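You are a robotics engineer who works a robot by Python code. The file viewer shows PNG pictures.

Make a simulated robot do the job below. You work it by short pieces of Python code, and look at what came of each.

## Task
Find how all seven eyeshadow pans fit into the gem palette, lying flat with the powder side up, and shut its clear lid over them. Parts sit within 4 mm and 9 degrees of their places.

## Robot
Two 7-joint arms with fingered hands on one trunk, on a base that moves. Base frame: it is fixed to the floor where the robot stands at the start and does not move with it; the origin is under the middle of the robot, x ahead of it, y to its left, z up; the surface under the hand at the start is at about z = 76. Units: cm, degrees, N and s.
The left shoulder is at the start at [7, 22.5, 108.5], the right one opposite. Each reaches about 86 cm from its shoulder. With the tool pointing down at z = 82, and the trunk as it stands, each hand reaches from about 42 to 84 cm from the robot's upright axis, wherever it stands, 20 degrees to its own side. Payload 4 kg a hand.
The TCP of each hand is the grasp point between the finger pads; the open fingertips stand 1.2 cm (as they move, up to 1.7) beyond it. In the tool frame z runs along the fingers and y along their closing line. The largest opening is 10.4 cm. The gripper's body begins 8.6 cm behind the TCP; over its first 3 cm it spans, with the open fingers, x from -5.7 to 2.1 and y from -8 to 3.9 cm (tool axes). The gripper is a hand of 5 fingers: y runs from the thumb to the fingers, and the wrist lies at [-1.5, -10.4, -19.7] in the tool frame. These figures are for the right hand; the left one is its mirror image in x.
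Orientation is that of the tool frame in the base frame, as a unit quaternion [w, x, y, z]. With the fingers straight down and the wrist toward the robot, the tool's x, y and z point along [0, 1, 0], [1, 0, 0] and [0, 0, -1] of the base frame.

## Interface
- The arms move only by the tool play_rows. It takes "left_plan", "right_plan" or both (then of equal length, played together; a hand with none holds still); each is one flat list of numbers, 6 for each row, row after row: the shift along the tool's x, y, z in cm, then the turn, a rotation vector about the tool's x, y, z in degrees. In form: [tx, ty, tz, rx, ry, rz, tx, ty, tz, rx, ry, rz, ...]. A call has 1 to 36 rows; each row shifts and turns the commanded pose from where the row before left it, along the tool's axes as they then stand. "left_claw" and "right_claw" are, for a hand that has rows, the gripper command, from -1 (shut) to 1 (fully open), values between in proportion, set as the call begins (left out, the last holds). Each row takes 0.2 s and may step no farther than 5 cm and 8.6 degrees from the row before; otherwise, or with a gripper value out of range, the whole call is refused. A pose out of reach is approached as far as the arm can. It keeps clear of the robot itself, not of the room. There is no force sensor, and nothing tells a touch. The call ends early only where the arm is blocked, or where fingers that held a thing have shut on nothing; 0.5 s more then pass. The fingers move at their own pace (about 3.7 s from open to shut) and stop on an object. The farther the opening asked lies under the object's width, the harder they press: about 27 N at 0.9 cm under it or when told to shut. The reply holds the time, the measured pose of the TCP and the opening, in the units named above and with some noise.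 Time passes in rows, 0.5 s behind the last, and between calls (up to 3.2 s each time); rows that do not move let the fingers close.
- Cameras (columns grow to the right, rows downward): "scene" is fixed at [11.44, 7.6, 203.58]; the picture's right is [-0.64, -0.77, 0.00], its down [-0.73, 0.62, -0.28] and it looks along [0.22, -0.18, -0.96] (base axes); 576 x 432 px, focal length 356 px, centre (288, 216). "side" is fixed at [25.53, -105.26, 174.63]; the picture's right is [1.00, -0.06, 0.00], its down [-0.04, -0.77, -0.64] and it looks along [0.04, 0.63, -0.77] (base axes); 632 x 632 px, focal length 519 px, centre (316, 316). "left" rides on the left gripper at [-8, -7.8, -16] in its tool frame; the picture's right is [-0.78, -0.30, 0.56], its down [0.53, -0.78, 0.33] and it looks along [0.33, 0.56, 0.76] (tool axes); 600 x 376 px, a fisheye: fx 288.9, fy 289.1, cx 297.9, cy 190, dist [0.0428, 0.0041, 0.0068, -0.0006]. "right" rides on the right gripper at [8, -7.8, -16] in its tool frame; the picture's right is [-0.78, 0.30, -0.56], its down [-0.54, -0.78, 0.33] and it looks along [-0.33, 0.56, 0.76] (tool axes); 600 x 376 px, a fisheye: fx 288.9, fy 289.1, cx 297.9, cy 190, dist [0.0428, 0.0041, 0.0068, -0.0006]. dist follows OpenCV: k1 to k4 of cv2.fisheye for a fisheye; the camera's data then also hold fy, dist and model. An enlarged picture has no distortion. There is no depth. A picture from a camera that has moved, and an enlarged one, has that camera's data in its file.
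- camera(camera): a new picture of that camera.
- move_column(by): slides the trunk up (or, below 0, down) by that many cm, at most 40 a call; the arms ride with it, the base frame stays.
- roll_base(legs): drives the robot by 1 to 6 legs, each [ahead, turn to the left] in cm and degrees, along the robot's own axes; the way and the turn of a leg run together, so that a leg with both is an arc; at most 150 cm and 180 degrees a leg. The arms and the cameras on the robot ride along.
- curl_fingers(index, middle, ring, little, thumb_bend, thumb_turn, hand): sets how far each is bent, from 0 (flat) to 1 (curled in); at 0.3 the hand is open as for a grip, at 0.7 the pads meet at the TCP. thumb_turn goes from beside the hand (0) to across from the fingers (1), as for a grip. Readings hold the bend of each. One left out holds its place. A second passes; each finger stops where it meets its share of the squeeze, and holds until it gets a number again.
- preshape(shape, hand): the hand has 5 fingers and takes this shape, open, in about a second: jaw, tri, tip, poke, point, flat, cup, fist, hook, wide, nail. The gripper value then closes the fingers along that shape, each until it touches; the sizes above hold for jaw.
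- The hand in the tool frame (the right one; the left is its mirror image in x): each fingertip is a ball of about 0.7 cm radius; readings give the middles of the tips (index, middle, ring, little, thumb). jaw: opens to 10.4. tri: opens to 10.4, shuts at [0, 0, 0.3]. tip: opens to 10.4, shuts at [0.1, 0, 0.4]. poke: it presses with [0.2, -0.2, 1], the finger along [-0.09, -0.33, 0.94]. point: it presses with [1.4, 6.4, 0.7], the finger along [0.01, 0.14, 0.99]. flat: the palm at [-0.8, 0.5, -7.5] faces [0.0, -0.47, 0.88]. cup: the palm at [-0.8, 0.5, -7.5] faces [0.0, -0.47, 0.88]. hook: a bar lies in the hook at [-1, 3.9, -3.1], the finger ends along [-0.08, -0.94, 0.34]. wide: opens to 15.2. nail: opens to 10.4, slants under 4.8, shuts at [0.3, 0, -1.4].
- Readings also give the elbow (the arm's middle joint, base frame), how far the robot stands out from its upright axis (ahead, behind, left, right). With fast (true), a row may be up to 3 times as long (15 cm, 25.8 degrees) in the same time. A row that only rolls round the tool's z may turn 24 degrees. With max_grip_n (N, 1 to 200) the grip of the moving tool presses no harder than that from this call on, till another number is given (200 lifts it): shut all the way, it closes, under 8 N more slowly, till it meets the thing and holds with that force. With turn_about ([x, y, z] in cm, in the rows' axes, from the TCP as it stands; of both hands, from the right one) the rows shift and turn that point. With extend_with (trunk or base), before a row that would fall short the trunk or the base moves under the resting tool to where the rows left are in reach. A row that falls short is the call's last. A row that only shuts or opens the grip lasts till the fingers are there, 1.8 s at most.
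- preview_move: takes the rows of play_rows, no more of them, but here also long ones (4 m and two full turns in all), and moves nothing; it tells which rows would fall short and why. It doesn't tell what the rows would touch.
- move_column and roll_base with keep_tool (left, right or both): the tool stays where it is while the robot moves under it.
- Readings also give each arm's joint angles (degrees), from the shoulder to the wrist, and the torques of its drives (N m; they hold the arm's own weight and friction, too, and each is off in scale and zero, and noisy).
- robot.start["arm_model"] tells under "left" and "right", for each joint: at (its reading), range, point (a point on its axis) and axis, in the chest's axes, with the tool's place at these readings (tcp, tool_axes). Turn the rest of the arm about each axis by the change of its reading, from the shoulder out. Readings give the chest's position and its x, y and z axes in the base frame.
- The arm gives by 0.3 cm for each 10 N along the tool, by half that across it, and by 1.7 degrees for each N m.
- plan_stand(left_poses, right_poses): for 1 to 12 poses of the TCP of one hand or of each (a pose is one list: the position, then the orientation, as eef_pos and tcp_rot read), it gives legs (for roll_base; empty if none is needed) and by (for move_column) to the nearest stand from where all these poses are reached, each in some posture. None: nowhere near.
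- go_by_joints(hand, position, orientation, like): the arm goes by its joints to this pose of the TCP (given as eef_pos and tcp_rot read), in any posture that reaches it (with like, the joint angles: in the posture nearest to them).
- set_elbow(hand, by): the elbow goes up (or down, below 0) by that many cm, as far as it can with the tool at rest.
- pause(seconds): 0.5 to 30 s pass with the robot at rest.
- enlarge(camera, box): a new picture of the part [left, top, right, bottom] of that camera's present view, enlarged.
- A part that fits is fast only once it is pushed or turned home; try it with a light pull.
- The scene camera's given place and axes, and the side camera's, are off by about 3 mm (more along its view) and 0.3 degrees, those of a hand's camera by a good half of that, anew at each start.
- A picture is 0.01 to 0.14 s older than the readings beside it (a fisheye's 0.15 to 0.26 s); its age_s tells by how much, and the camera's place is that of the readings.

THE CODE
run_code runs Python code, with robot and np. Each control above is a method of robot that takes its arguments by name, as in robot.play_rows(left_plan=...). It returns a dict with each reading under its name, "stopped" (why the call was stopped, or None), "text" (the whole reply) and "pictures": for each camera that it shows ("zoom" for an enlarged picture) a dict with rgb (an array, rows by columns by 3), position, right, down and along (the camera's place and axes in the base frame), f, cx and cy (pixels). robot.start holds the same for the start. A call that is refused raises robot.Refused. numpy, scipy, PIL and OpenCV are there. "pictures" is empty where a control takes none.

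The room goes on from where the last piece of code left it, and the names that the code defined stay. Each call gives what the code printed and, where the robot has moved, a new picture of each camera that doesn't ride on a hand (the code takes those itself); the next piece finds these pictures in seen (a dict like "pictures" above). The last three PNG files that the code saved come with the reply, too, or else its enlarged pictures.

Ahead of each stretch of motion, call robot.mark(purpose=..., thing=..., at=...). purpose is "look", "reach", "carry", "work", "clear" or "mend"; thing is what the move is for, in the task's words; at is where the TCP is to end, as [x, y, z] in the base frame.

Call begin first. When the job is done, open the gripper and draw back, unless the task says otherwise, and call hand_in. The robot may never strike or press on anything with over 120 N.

Request:
begin()

```text
The code runs in /workdir/runs/start0.
time: 0.0
left_eef_pos: [43.6, 18.3, 100.4]
left_tcp_rot: [0.0, 0.708, 0.707, 0.001]
left_grip_width: 10.37
left_shape: jaw
left_bend: [0.3, 0.3, 0.3, 0.3, 0.3, 0.97]
left_fingertips: [[-0.58, 5.77, 0.26], [1.09, 5.93, 0.42], [2.84, 6.06, -0.03], [4.29, 5.69, -1.89], [-0.01, -5.88, 0.16]]
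left_joint angles: [72.2, 45.6, -41.9, 133.8, 64.8, -115.2, 66.7]
left_joint torques: [12.35, 1.66, 7.54, -1.74, -0.79, 0.34, 0.13]
left_elbow: [30.29, 45.02, 102.61]
right_eef_pos: [53.34, -19.46, 105.3]
right_tcp_rot: [-0.001, 0.708, 0.707, 0.0]
right_grip_width: 10.37
right_shape: jaw
right_bend: [0.3, 0.3, 0.3, 0.3, 0.3, 0.97]
right_fingertips: [[0.68, 5.87, 0.37], [-1.07, 5.91, 0.38], [-2.8, 5.88, 0.04], [-4.3, 5.72, -1.85], [-0.02, -5.87, 0.12]]
right_joint angles: [79.4, 39.5, -43.6, 110.8, 59.5, -110.9, 50.8]
right_joint torques: [15.05, 0.09, 4.92, 0.39, -0.69, 0.58, -0.04]
right_elbow: [33.24, -42.54, 105.06]
trunk travel left (down, up): [-58.0, 36.0]
robot x, y, heading: [0.09, -0.24, -0.1]
stands out: [61.0, 27.0, 52.9, 50.4]
chest position: [0.1, -0.03, 108.52]
chest axes: [[1.0, 0.0, -0.0002], [0.0, 1.0, 0.0], [0.0002, 0.0, 1.0]]
at 0 s; pictures: scene, side
```

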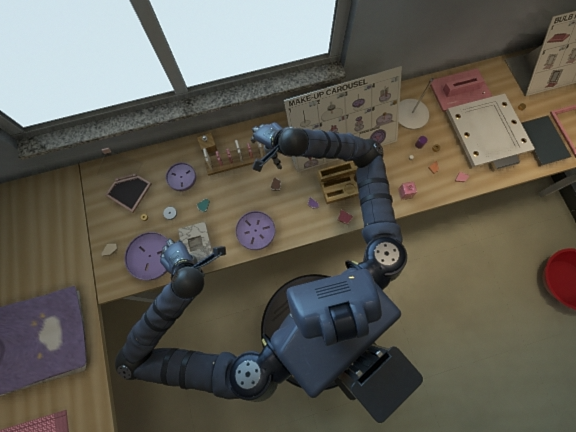

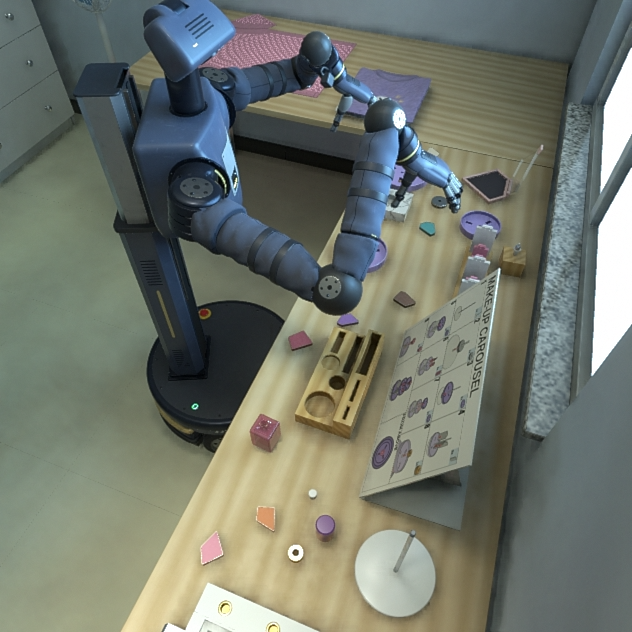

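```python
import json, os
print(robot.start.keys())
print({k:(v if k!='rgb' else v.shape) for k,v in robot.start['pictures']['scene'].items()})
print({k:(v if k!='rgb' else v.shape) for k,v in robot.start['pictures']['side'].items()})
print(robot.start['arm_model'])
r=robot.enlarge(camera='scene',box=[80,130,280,280])
z=r['pictures']['zoom']; print({k:(v if k!='rgb' else v.shape) for k,v in z.items()}); print(r['text'])
r=robot.enlarge(camera='scene',box=[250,100,450,250])
r=robot.enlarge(camera='scene',box=[376,60,576,210])
```

```text
dict_keys(['stopped', 'text', 'time', 'left_eef_pos', 'left_tcp_rot', 'left_grip_width', 'left_shape', 'left_bend', 'left_fingertips', 'left_joint angles', 'left_joint torques', 'left_elbow', 'right_eef_pos', 'right_tcp_rot', 'right_grip_width', 'right_shape', 'right_bend', 'right_fingertips', 'right_joint angles', 'right_joint torques', 'right_elbow', 'trunk travel left (down, up)', 'robot x, y, heading', 'stands out', 'chest position', 'chest axes', 'pictures', 'arm_model'])
{'position': array([ 11.44,   7.6 , 203.58]), 'right': array([-0.6433, -0.7656,  0.    ]), 'down': array([-0.7344,  0.6172, -0.2823]), 'along': array([ 0.2161, -0.1816, -0.9593]), 'f': 355.8, 'cx': 288.0, 'cy': 216.0, 'age_s': 0.033, 'rgb': (432, 576, 3)}
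{'position': array([  25.53, -105.26,  174.63]), 'right': array([ 0.9983, -0.0576,  0.    ]), 'down': array([-0.0445, -0.7709, -0.6354]), 'along': array([ 0.0366,  0.6344, -0.7722]), 'f': 519.3, 'cx': 316.0, 'cy': 316.0, 'age_s': 0.024, 'rgb': (632, 632, 3)}
{'left': {'at': [72.24, 45.55, -41.88, 133.8, 64.84, -115.17, 66.73], 'range': [[-66.0, 170.0], [-23.0, 147.0], [-147.0, 147.0], [2.0, 144.0], [-164.0, 164.0], [-115.0, 115.0], [-172.0, 172.0]], 'point': [[6.98, 15.5, 0.01], [6.98, 22.5, 0.01], [13.58, 29.57, -2.11], [30.35, 45.12, -5.91], [32.55, 37.26, 0.06], [33.18, 19.73, 11.76], [36.49, 19.73, 7.37]], 'axis': [[0.0, -1.0, 0.0], [0.3049, 0.0, 0.9524], [-0.6669, -0.7139, 0.2135], [0.3027, -0.5214, -0.7978], [-0.0298, 0.8315, -0.5547], [-0.7336, -0.3952, -0.5529], [-0.6018, -0.0002, 0.7986]], 'slides': [False, False, False, False, False, False, False], 'tcp': [43.63, 18.23, -7.97], 'tool_axes': [[-0.0002, 1.0, 0.0001], [1.0, 0.0002, 0.0], [0.0, 0.0001, -1.0]]}, 'right': {'at': [79.43, 39.5, -43.61, 110.81, 59.5, -110.92, 50.77], 'range': [[-66.0, 170.0], [-23.0, 147.0], [-147.0, 147.0], [2.0, 144.0], [-164.0, 164.0], [-115.0, 115.0], [-172.0, 172.0]], 'point': [[6.98, -15.5, 0.01], [6.98, -22.5, 0.01], [14.49, -28.8, -1.39], [33.14, -42.43, -3.4], [37.52, -36.06, 3.14], [42.95, -20.81, 16.64], [46.26, -20.82, 12.25]], 'axis': [[0.0, -1.0, 0.0], [-0.1832, 0.0, -0.9831], [0.7585, -0.6361, -0.1414], [-0.3264, -0.5587, 0.7624], [0.2577, 0.7234, 0.6405], [0.6179, -0.633, 0.4663], [0.6018, -0.0008, -0.7986]], 'slides': [False, False, False, False, False, False, False], 'tcp': [53.39, -19.33, -3.08], 'tool_axes': [[0.0011, 1.0, -0.0002], [1.0, -0.0011, 0.0], [0.0, -0.0002, -1.0]]}}
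{'position': array([ 11.44,   7.6 , 203.58]), 'right': array([-0.6433, -0.7656,  0.    ]), 'down': array([-0.7344,  0.6172, -0.2823]), 'along': array([ 0.2161, -0.1816, -0.9593]), 'f': 1024.8, 'cx': 599.0, 'cy': 247.7, 'age_s': 0.033, 'rgb': (432, 576, 3)}
2.88 times; it has an f, cx and cy of its own
at 0 s; pictures: 002_zoom.png, 003_zoom.png, 004_zoom.png
```

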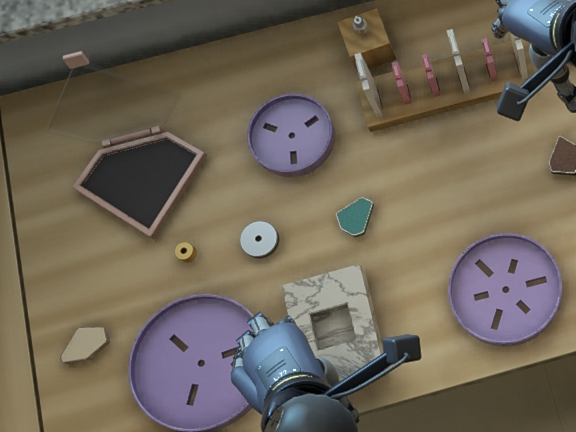

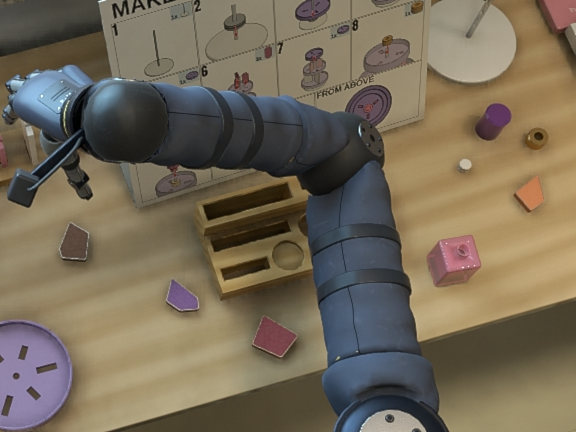

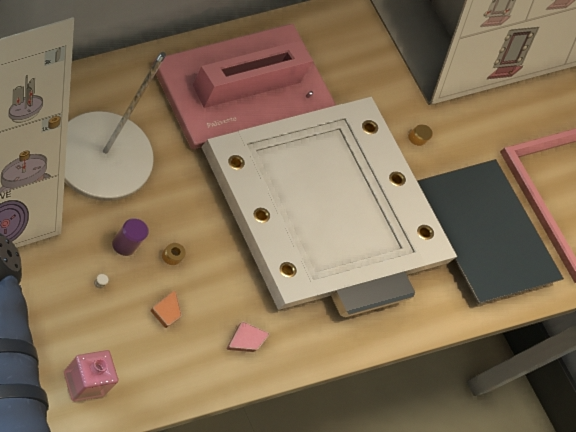

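```python
from PIL import Image, ImageDraw
import cv2
def ray(c,u,v):
    d=np.array(c['along'])+np.array(c['right'])*(u-c['cx'])/c['f']+np.array(c['down'])*(v-c['cy'])/c.get('fy',c['f'])
    return np.array(c['position']),d/np.linalg.norm(d)
def onz(c,u,v,z):
    p,d=ray(c,u,v); return p+d*(z-p[2])/d[2]
def proj(c,P):
    P=np.asarray(P,float)-np.array(c['position'])
    M=np.linalg.inv(np.array([c['right'],c['down'],c['along']]).T)
    q=P@M.T
    return np.stack([c['cx']+c['f']*q[...,0]/q[...,2],c['cy']+c.get('fy',c['f'])*q[...,1]/q[...,2]],-1)
SC=robot.start['pictures']['scene']; SD=robot.start['pictures']['side']
px={'beige':(109.5,249.5),'teal':(203.5,205),'brown':(275.7,184.5),'purple':(313.5,203),'red':(345,217),'orange':(434,167.5),'pink':(462,177),'pal':(129,192)}
P0={k:onz(SC,*v,76.5) for k,v in px.items()}
for k in P0: print(k,P0[k].round(1),proj(SD,P0[k]).round(1))
Z={}
for k,v in px.items():
    b=[int(v[0]-48),int(v[1]-36),int(v[0]+48),int(v[1]+36)]
    Z[k,'scene']=robot.enlarge(camera='scene',box=b)['pictures']['zoom']
    u=proj(SD,P0[k]); b=[int(u[0]-52),int(u[1]-52),int(u[0]+53),int(u[1]+53)]
    Z[k,'side']=robot.enlarge(camera='side',box=b)['pictures']['zoom']
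def crop(c,P,r=90,s=2):
    u=proj(c,P); im=Image.fromarray(c['rgb']).crop((int(u[0]-r),int(u[1]-r),int(u[0]+r),int(u[1]+r)))
    return im.resize((2*r*s,2*r*s),Image.BICUBIC)
for cam in ['scene','side']:
    W=Image.new('RGB',(1440,720))
    for i,k in enumerate(px):
        W.paste(crop(Z[k,cam],P0[k]) if k!='pal' else crop(Z[k,cam],P0[k],180,1),((i%4)*360,(i//4)*360))
    W.save(cam+'_all.png')
Image.fromarray(Z['pal','side']['rgb']).resize((1264,1264),Image.BICUBIC).save('pal_side.png')
```

```text
beige [72.  41.2 76.5] [431.6 155.6]
teal [63.8  5.1 76.5] [428.4 229.9]
brown [ 52.7 -20.9  76.5] [404.8 300.6]
purple [ 37.8 -27.1  76.5] [348.  322.4]
red [ 26.1 -32.4  76.5] [300.7 342.4]
orange [ 18.6 -72.4  76.5] [268.8 517.3]
pink [  9.  -77.8  76.5] [214.4 551. ]
pal [86.2 23.7 76.5] [488.7 186.9]
at 0 s; pictures: scene_all.png, side_all.png, pal_side.png
```

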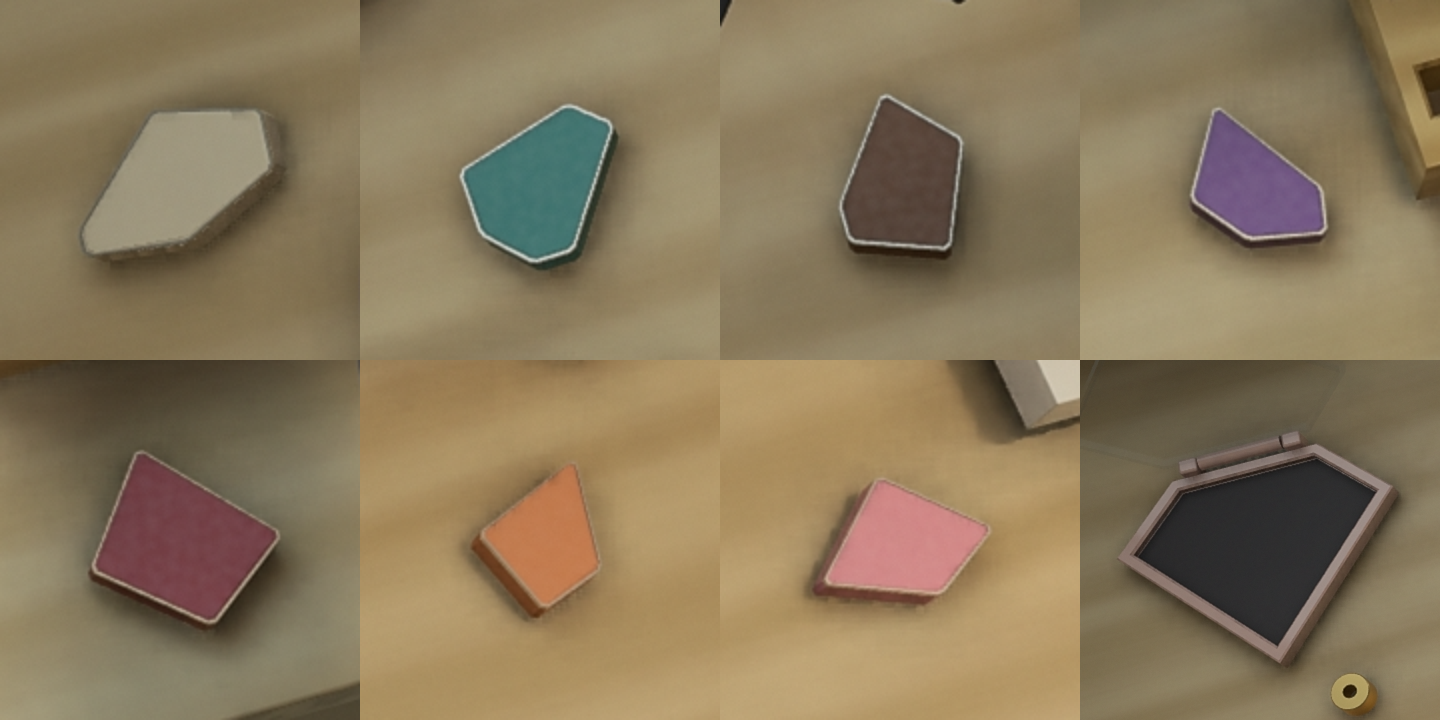

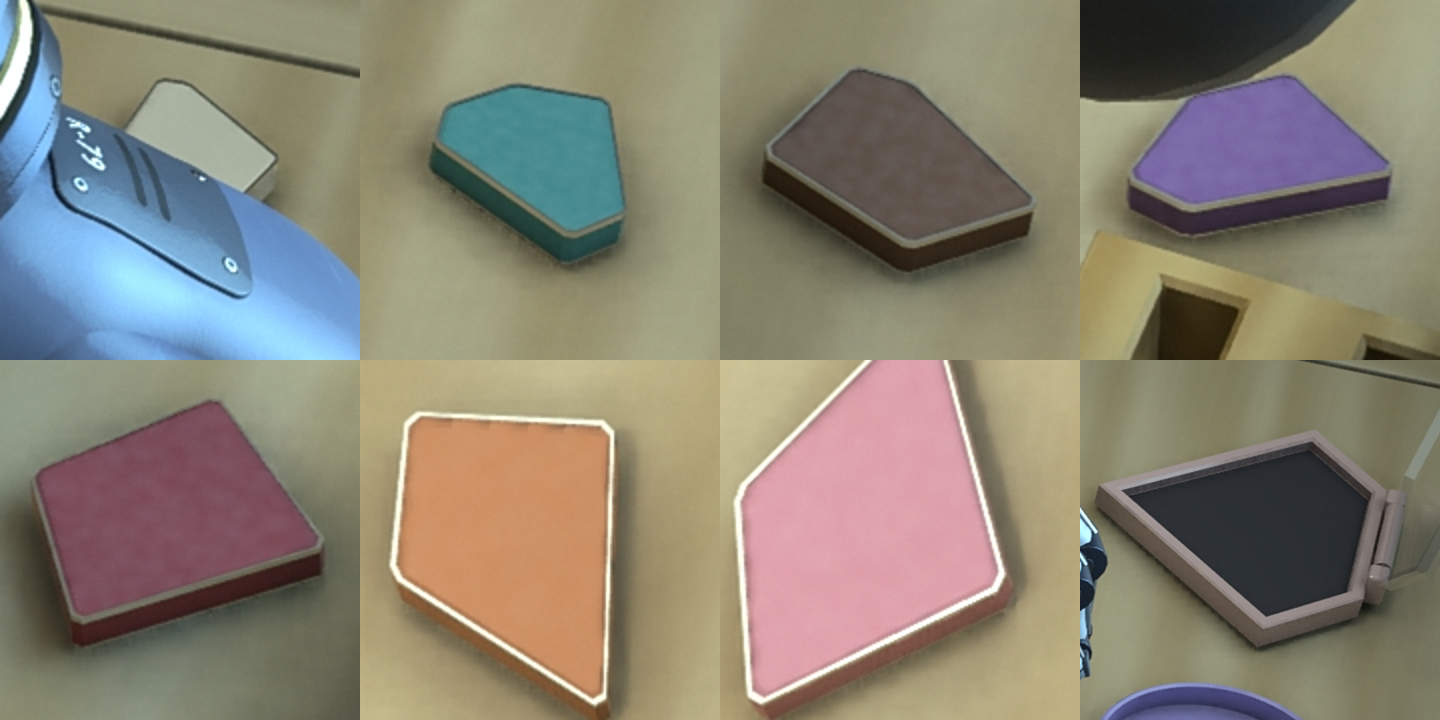

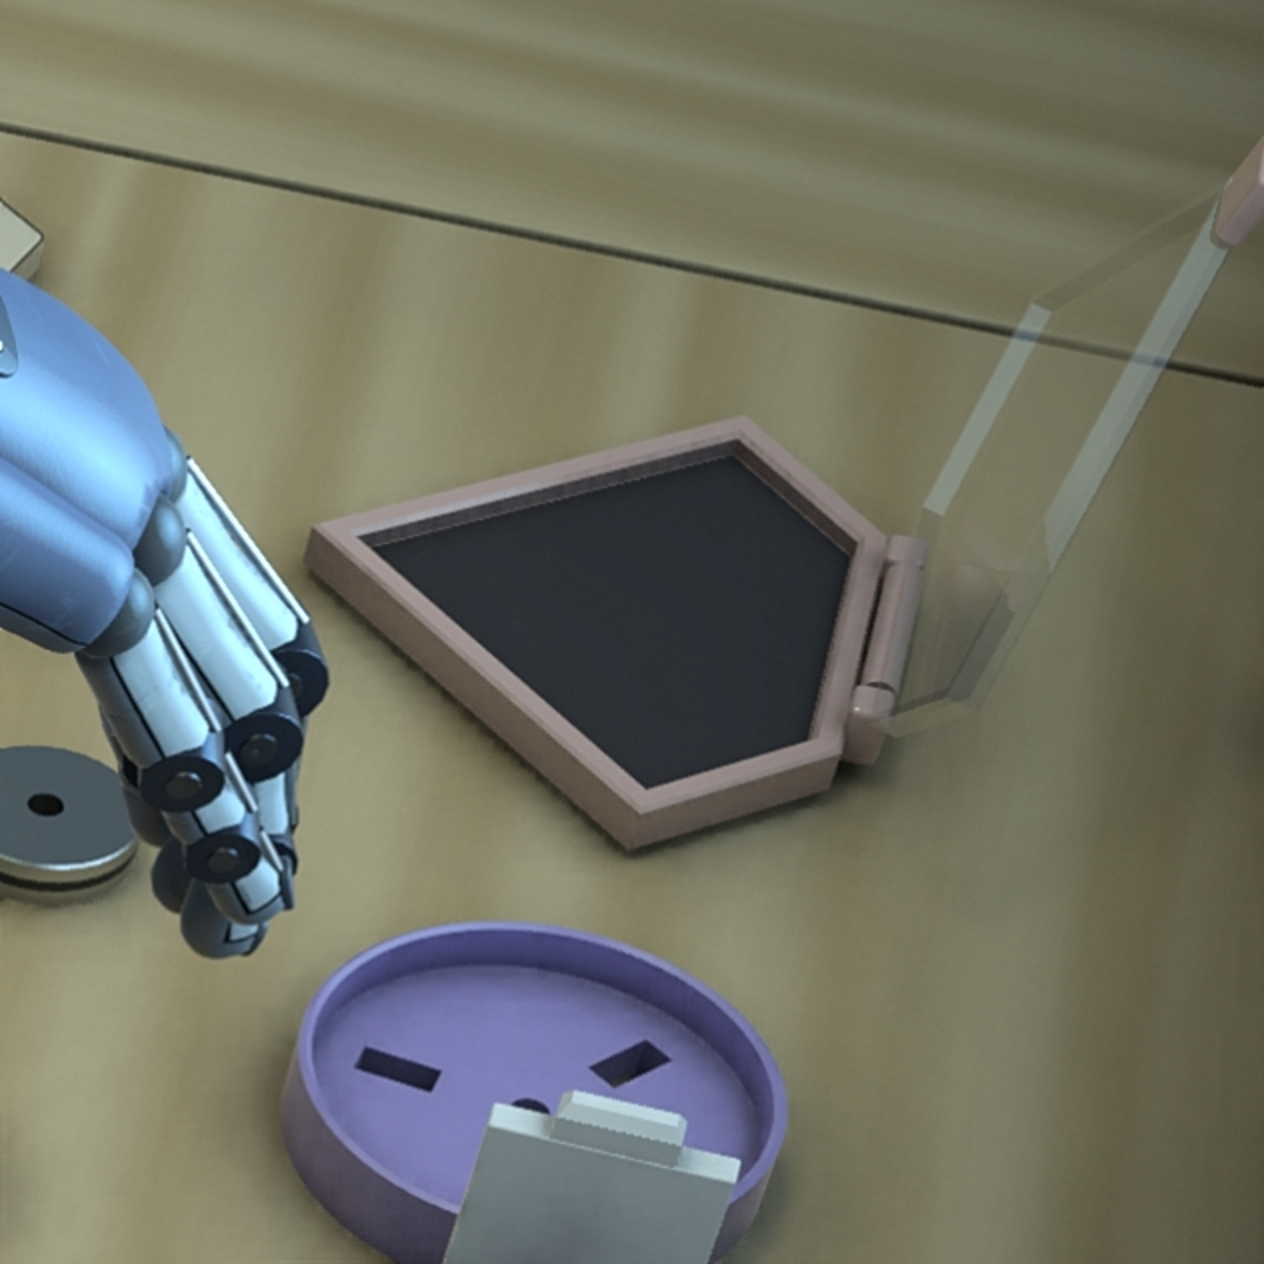

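```python
def tri(rays):
    A=np.zeros((3,3));b=np.zeros(3)
    for p,d in rays:
        M=np.eye(3)-np.outer(d,d);A+=M;b+=M@p
    X=np.linalg.solve(A,b)
    return X,[float(np.linalg.norm(np.cross(X-p,d)).round(2)) for p,d in rays]
names=list(px)
def m2z(k,cam,x,y):
    i=names.index(k); c=Z[k,cam]; u=proj(c,P0[k]); r,s=(180,1) if k=='pal' else (90,2)
    return int(u[0]-r)+(x-(i%4)*360)/s, int(u[1]-r)+(y-(i//4)*360)/s
pairs={'teal':[((461,175),(608,100)),((612,122),(572,237)),((535,262),(444,107)),((576,250),(432,143))],
'brown':[((885,95),(1035,203)),((962,140),(910,247)),((949,249),(765,150))],
'purple':[((1217,108),(1391,168)),((1192,200),(1290,74)),((1325,233),(1129,176))],
'red':[((139,451),(324,544)),((280,535),(77,622)),((212,624),(32,478)),((92,570),(215,400))],
'orange':[((574,463),(601,704)),((480,535),(610,423)),((600,567),(392,575))],
'pink':[((990,529),(756,702)),((878,479),(1002,583)),((941,593),(738,493))]}
for k,v in pairs.items():
    for a,b in v:
        X,e=tri([ray(Z[k,'scene'],*m2z(k,'scene',*a)),ray(Z[k,'side'],*m2z(k,'side',*b))]); print(k,X.round(2),e)
for a,b in [((1283,661),(313,528)),((1118,557),(744,417)),((1394,487),(637,814)),((1317,444),(838,752))]:
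    X,e=tri([ray(Z['pal','scene'],*m2z('pal','scene',*a)),ray(Z['pal','side'],b[0]/2,b[1]/2)]); print('pal',X.round(2),e)
l=robot.camera(camera='left')['pictures']['left']; r=robot.camera(camera='right')['pictures']['right']
print({k:v for k,v in l.items() if k!='rgb'})
Image.fromarray(np.vstack([l['rgb'],r['rgb']])).resize((1200,1504)).save('hands.png')
Image.fromarray(Z['pal','scene']['rgb']).resize((576*3,432*3),Image.BICUBIC).save('pal_scene.png')
```

```text
teal [65.47  6.89 77.25] [0.17, 0.17]
teal [63.77  2.25 77.22] [0.08, 0.08]
teal [61.59  6.8  77.34] [0.1, 0.1]
teal [61.09  5.6  77.29] [0.1, 0.1]
brown [ 55.12 -22.29  77.19] [0.04, 0.04]
brown [ 52.39 -23.21  77.07] [0.03, 0.03]
brown [ 49.79 -20.51  77.19] [0.04, 0.04]
purple [ 40.34 -27.47  77.2 ] [0.02, 0.02]
purple [ 38.57 -24.89  77.17] [0.01, 0.01]
purple [ 35.09 -27.35  77.17] [0.01, 0.01]
red [ 28.94 -33.2   77.2 ] [0.04, 0.04]
red [ 24.13 -34.72  77.12] [0.06, 0.06]
red [ 23.37 -31.19  77.1 ] [0.08, 0.08]
red [ 27.02 -29.51  77.16] [0.07, 0.07]
orange [ 19.71 -75.03  76.96] [0.13, 0.13]
orange [ 19.89 -70.83  77.  ] [0.15, 0.15]
orange [ 16.59 -72.95  77.04] [0.19, 0.19]
pink [  7.28 -79.99  77.03] [0.17, 0.17]
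pink [ 10.75 -78.55  77.  ] [0.17, 0.17]
pink [  6.8 -77.1  77.1] [0.18, 0.18]
pal [78.13 26.77 77.8 ] [0.21, 0.21]
pal [90.55 30.95 77.74] [0.21, 0.21]
pal [83.44 15.1  77.6 ] [0.2, 0.2]
pal [89.06 17.21 77.59] [0.21, 0.21]
{'position': array([ 35.92,  10.23, 116.39]), 'right': array([-0.2953, -0.7769, -0.5561]), 'down': array([-0.7779,  0.5335, -0.3321]), 'along': array([ 0.5546,  0.3346, -0.7618]), 'f': 288.9, 'cx': 297.9, 'cy': 190.0, 'fy': 289.1, 'dist': array([ 0.0428,  0.0041,  0.0068, -0.0006]), 'model': 'fisheye', 'age_s': 0.216}
at 0 s; pictures: hands.png, pal_scene.png
```

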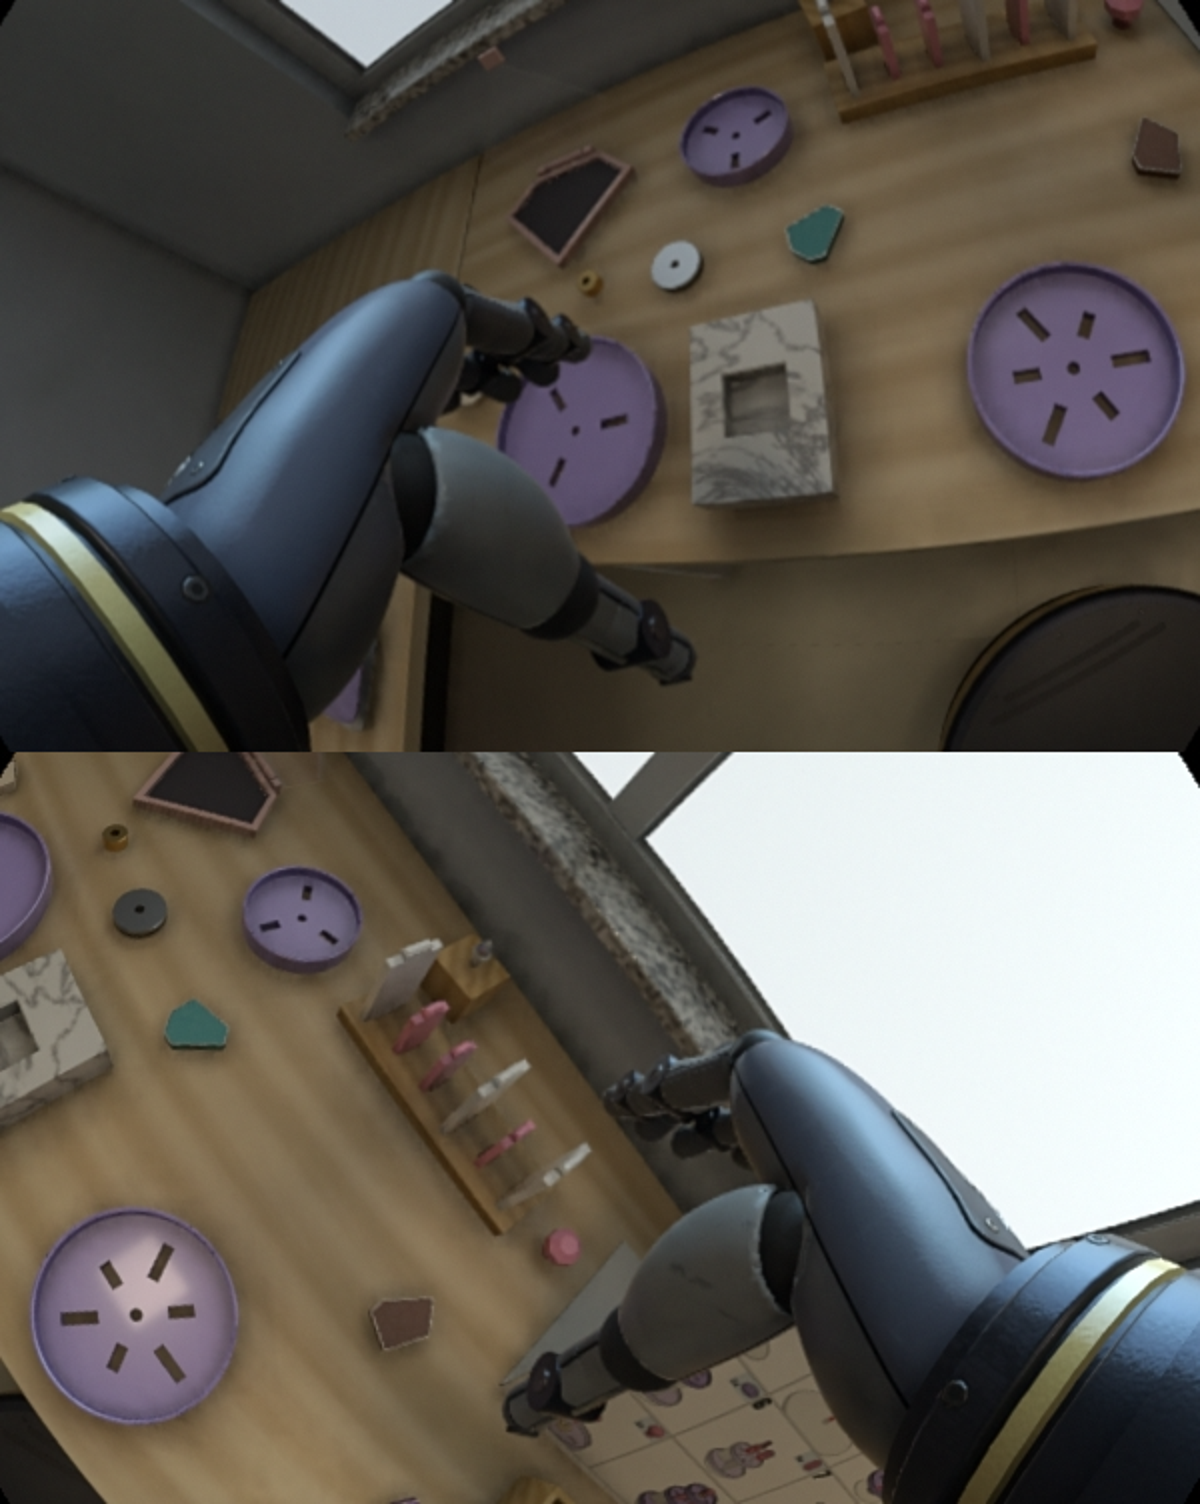

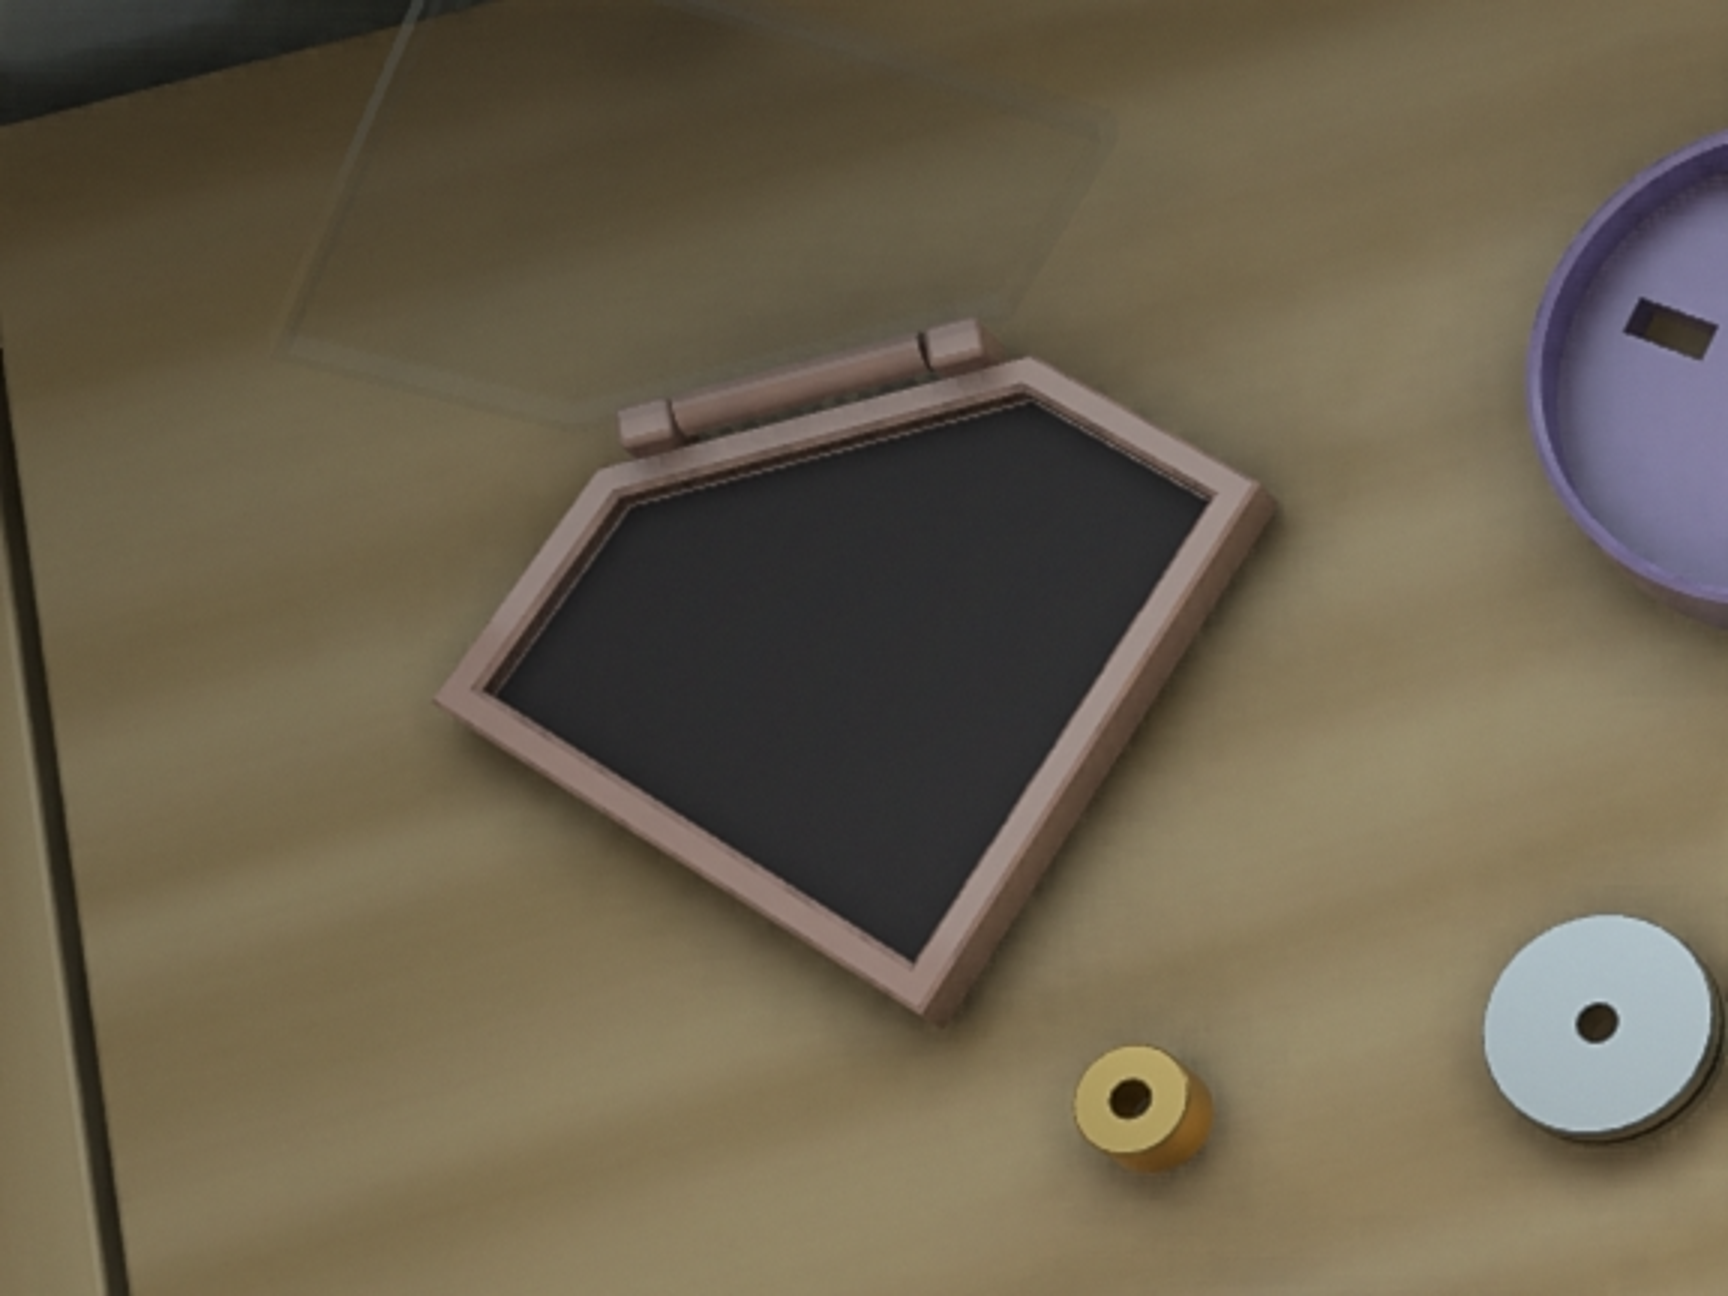

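```python
def rect(c,ctr,z,half,ppc,interp=cv2.INTER_CUBIC):
    # top view: image right = +x, image up = +y
    hx,hy=(half,half) if np.isscalar(half) else half
    xs=ctr[0]-hx+(np.arange(int(2*hx*ppc))+.5)/ppc; ys=ctr[1]+hy-(np.arange(int(2*hy*ppc))+.5)/ppc
    X,Y=np.meshgrid(xs,ys); uv=proj(c,np.stack([X,Y,np.full_like(X,z)],-1)).astype(np.float32)-0.5
    return cv2.remap(c['rgb'],uv[...,0],uv[...,1],interp)
def r2w(ctr,half,ppc,pts):
    pts=np.array(pts,float); return np.stack([ctr[0]-half+pts[...,0]/ppc,ctr[1]+half-pts[...,1]/ppc],-1)
def w2r(ctr,half,ppc,P):
    P=np.array(P,float); return np.stack([(P[...,0]-ctr[0]+half)*ppc,(ctr[1]+half-P[...,1])*ppc],-1)
zt={'beige':77.3,'teal':77.25,'brown':77.15,'purple':77.17,'red':77.15,'orange':77.0,'pink':77.03}
C0={k:onz(SC,*px[k],77.15)[:2].round(1) for k in px}
for cam in ['scene','side']:
    W=Image.new('RGB',(1600,800))
    for i,k in enumerate(zt):
        W.paste(Image.fromarray(rect(Z[k,cam],C0[k],zt[k],4,50)),((i%4)*400,(i//4)*400))
    W.paste(Image.fromarray(rect(Z['pal',cam],C0['pal'],77.68,10,20)),(1200,400))
    W.save(cam+'_rect.png')
m=Image.fromarray(rect(SC,(30,0),76.3,(100,130),5)); d=ImageDraw.Draw(m)
for x in range(-60,131,20):
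    d.line([((x+70)*5,0),((x+70)*5,1300)],fill=(255,255,255),width=1); d.text(((x+70)*5+2,2),str(x))
for y in range(-120,121,20):
    d.line([(0,(130-y)*5),(1000,(130-y)*5)],fill=(255,255,255),width=1); d.text((2,(130-y)*5+2),str(y))
m.save('map.png')
```

```text
at 0 s; pictures: scene_rect.png, side_rect.png, map.png
```

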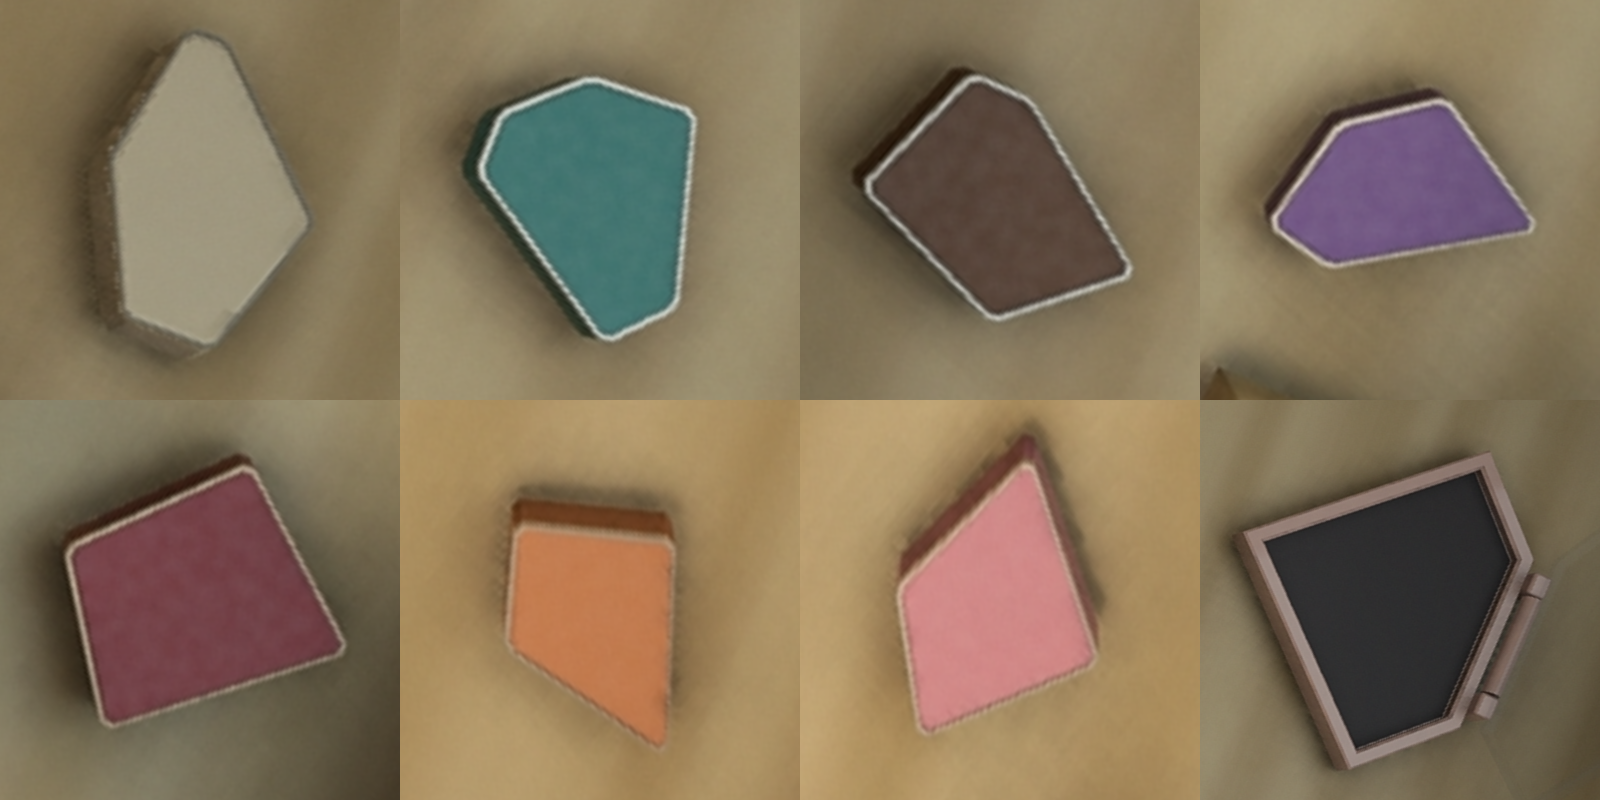

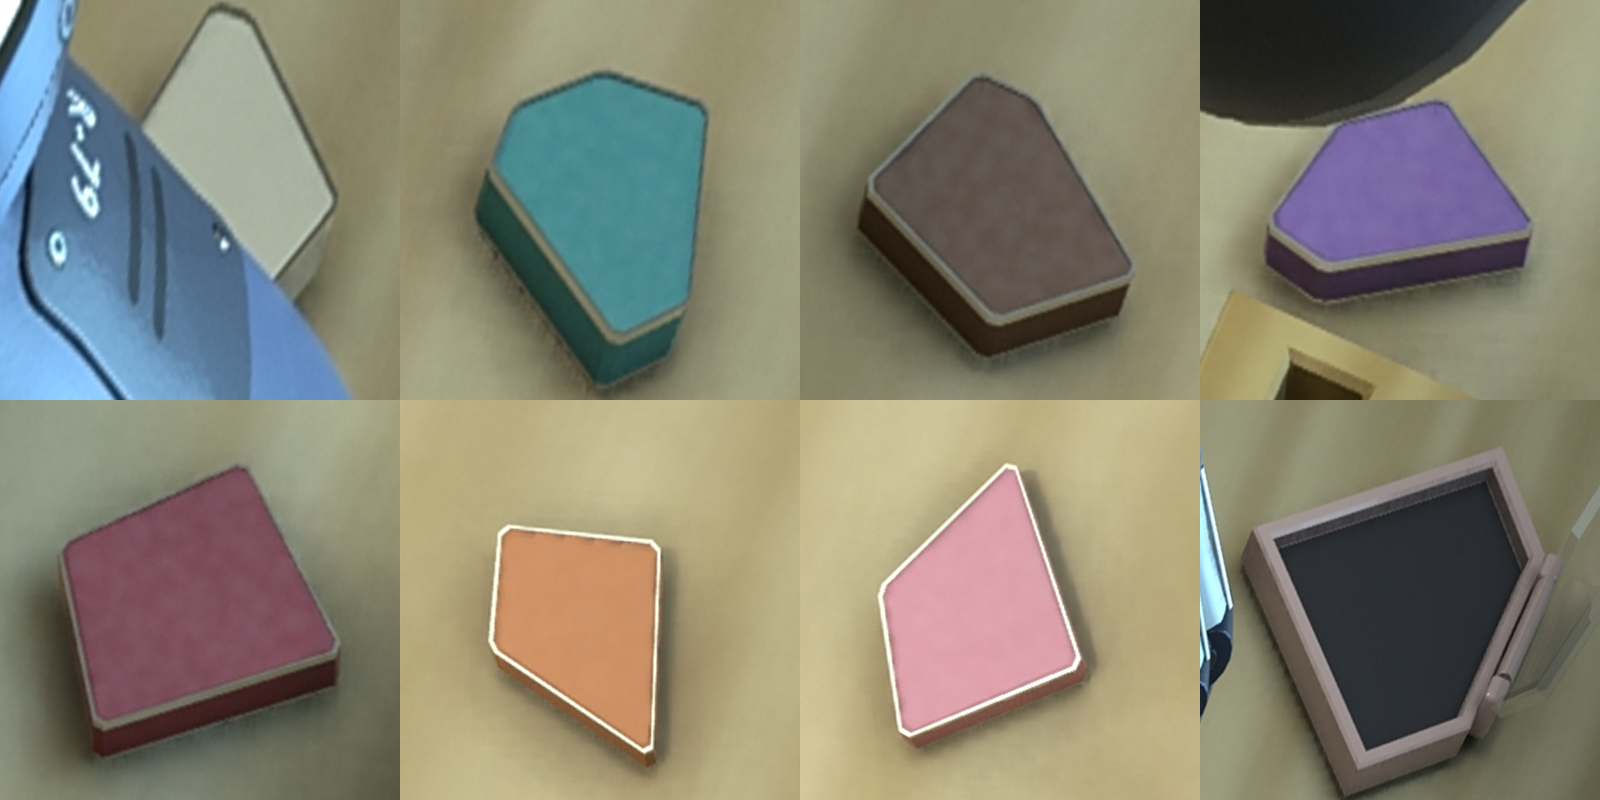

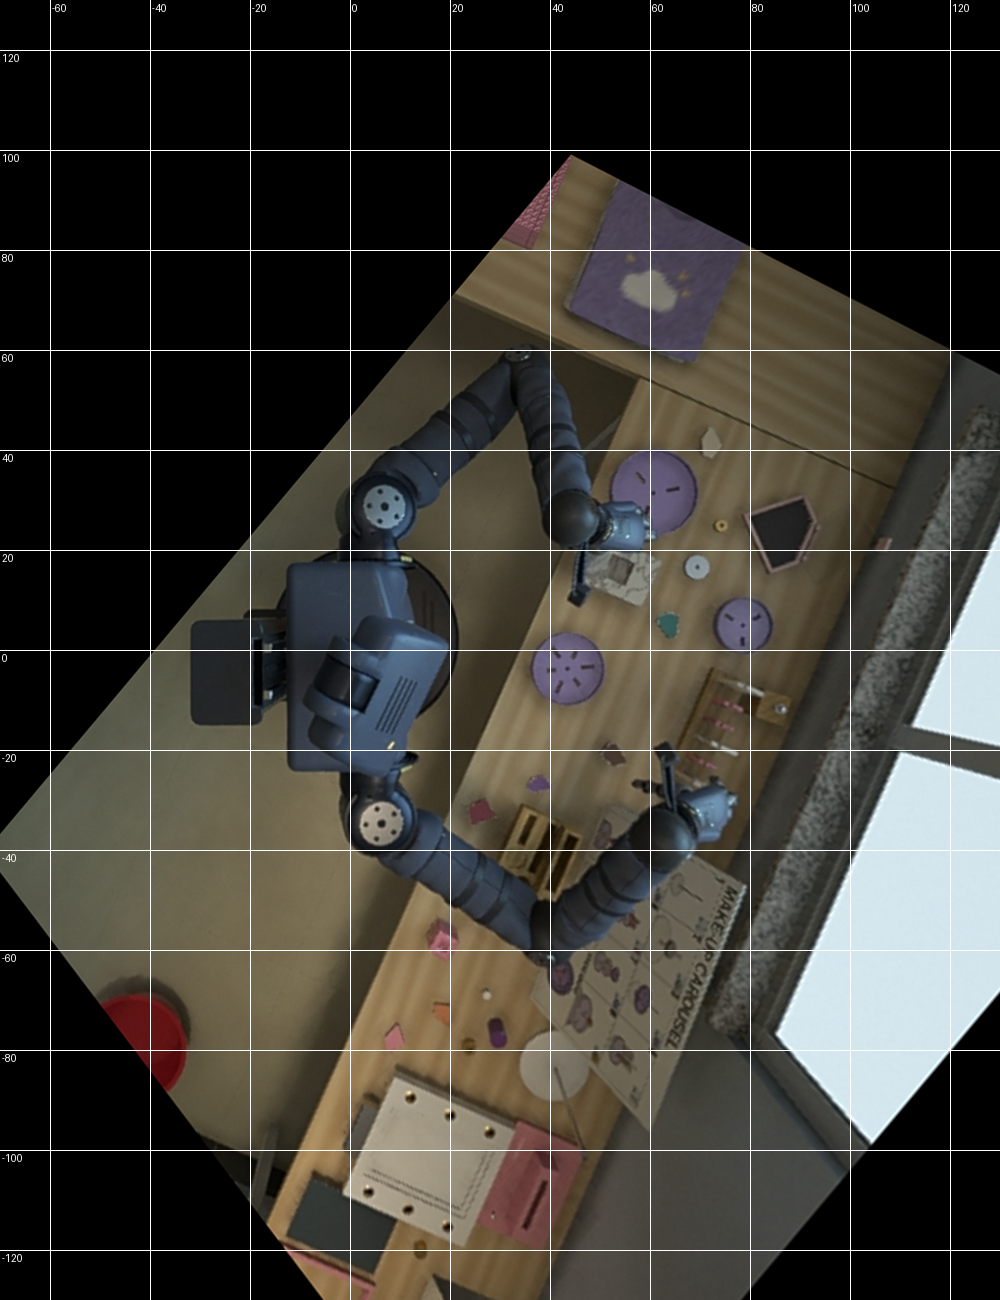

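```python
raw={'beige':[(191,29),(228,42),(313,221),(212,349),(124,311),(111,160)],
'teal':[(592,75),(697,111),(679,308),(607,345),(478,173),(498,115)],
'brown':[(973,71),(1033,100),(1136,273),(993,323),(861,186)],
'purple':[(1447,96),(1539,230),(1328,269),(1269,224),(1336,124)],
'red':[(250,462),(349,652),(104,730),(65,548)],
'orange':[(516,524),(677,539),(665,753),(504,649)],
'pink':[(1030,456),(1098,664),(920,738),(897,590)]}
def area(P): return .5*np.sum(P[:,0]*np.roll(P[:,1],-1)-P[:,1]*np.roll(P[:,0],-1))
def cen(P):
    Q=np.roll(P,-1,0); c=P[:,0]*Q[:,1]-Q[:,0]*P[:,1]; return ((P+Q)*c[:,None]).sum(0)/(3*c.sum())
def desc(P):
    E=np.roll(P,-1,0)-P; L=np.linalg.norm(E,axis=1); a=np.degrees(np.arctan2(E[:,1],E[:,0]))
    return L.round(2),(180-((a-np.roll(a,1))%360)).round(1)
poly={}
for i,k in enumerate(raw):
    p=np.array(raw[k],float)-[(i%4)*400,(i//4)*400]
    poly[k]=r2w(C0[k],4,50,p)[::-1]; print(k,round(area(poly[k]),2),*desc(poly[k]))
print(sum(area(p) for p in poly.values()))
W=Image.new('RGB',(2000,1000))
for j,cam in enumerate(['scene','side']):
    im=rect(Z['pal',cam],C0['pal'],77.68,9,1000/18)
    im=np.clip(im.astype(float)*1.6,0,255).astype(np.uint8)
    W.paste(Image.fromarray(im),(1000*j,0))
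W.save('pal_rect.png')
```

```text
beige 16.33 [3.03 1.92 3.26 3.96 0.78 3.07] [143.7 118.3 104.9 116.3 134.8 102.1]
teal 15.65 [1.23 4.3  1.62 3.96 2.22 2.04] [132.1 124.1  99.7 122.4 103.7 138. ]
brown 14.99 [3.8  3.03 4.03 1.33 3.21] [ 91.8 114.7  78.5 146.6 108.4]
purple 11.33 [2.41 1.48 4.29 3.25 2.29] [138.   93.5 132.2  66.  110.3]
red 18.26 [3.72 5.14 4.28 4.08] [102.8  84.4  80.1  92.6]
orange 11.2 [3.83 4.29 3.23 2.51] [117.4  60.3  92.1  90.2]
pink 12.96 [3.   3.86 4.38 3.78] [126.4  76.3  94.5  62.9]
100.72539999999981
at 0 s; pictures: pal_rect.png
```

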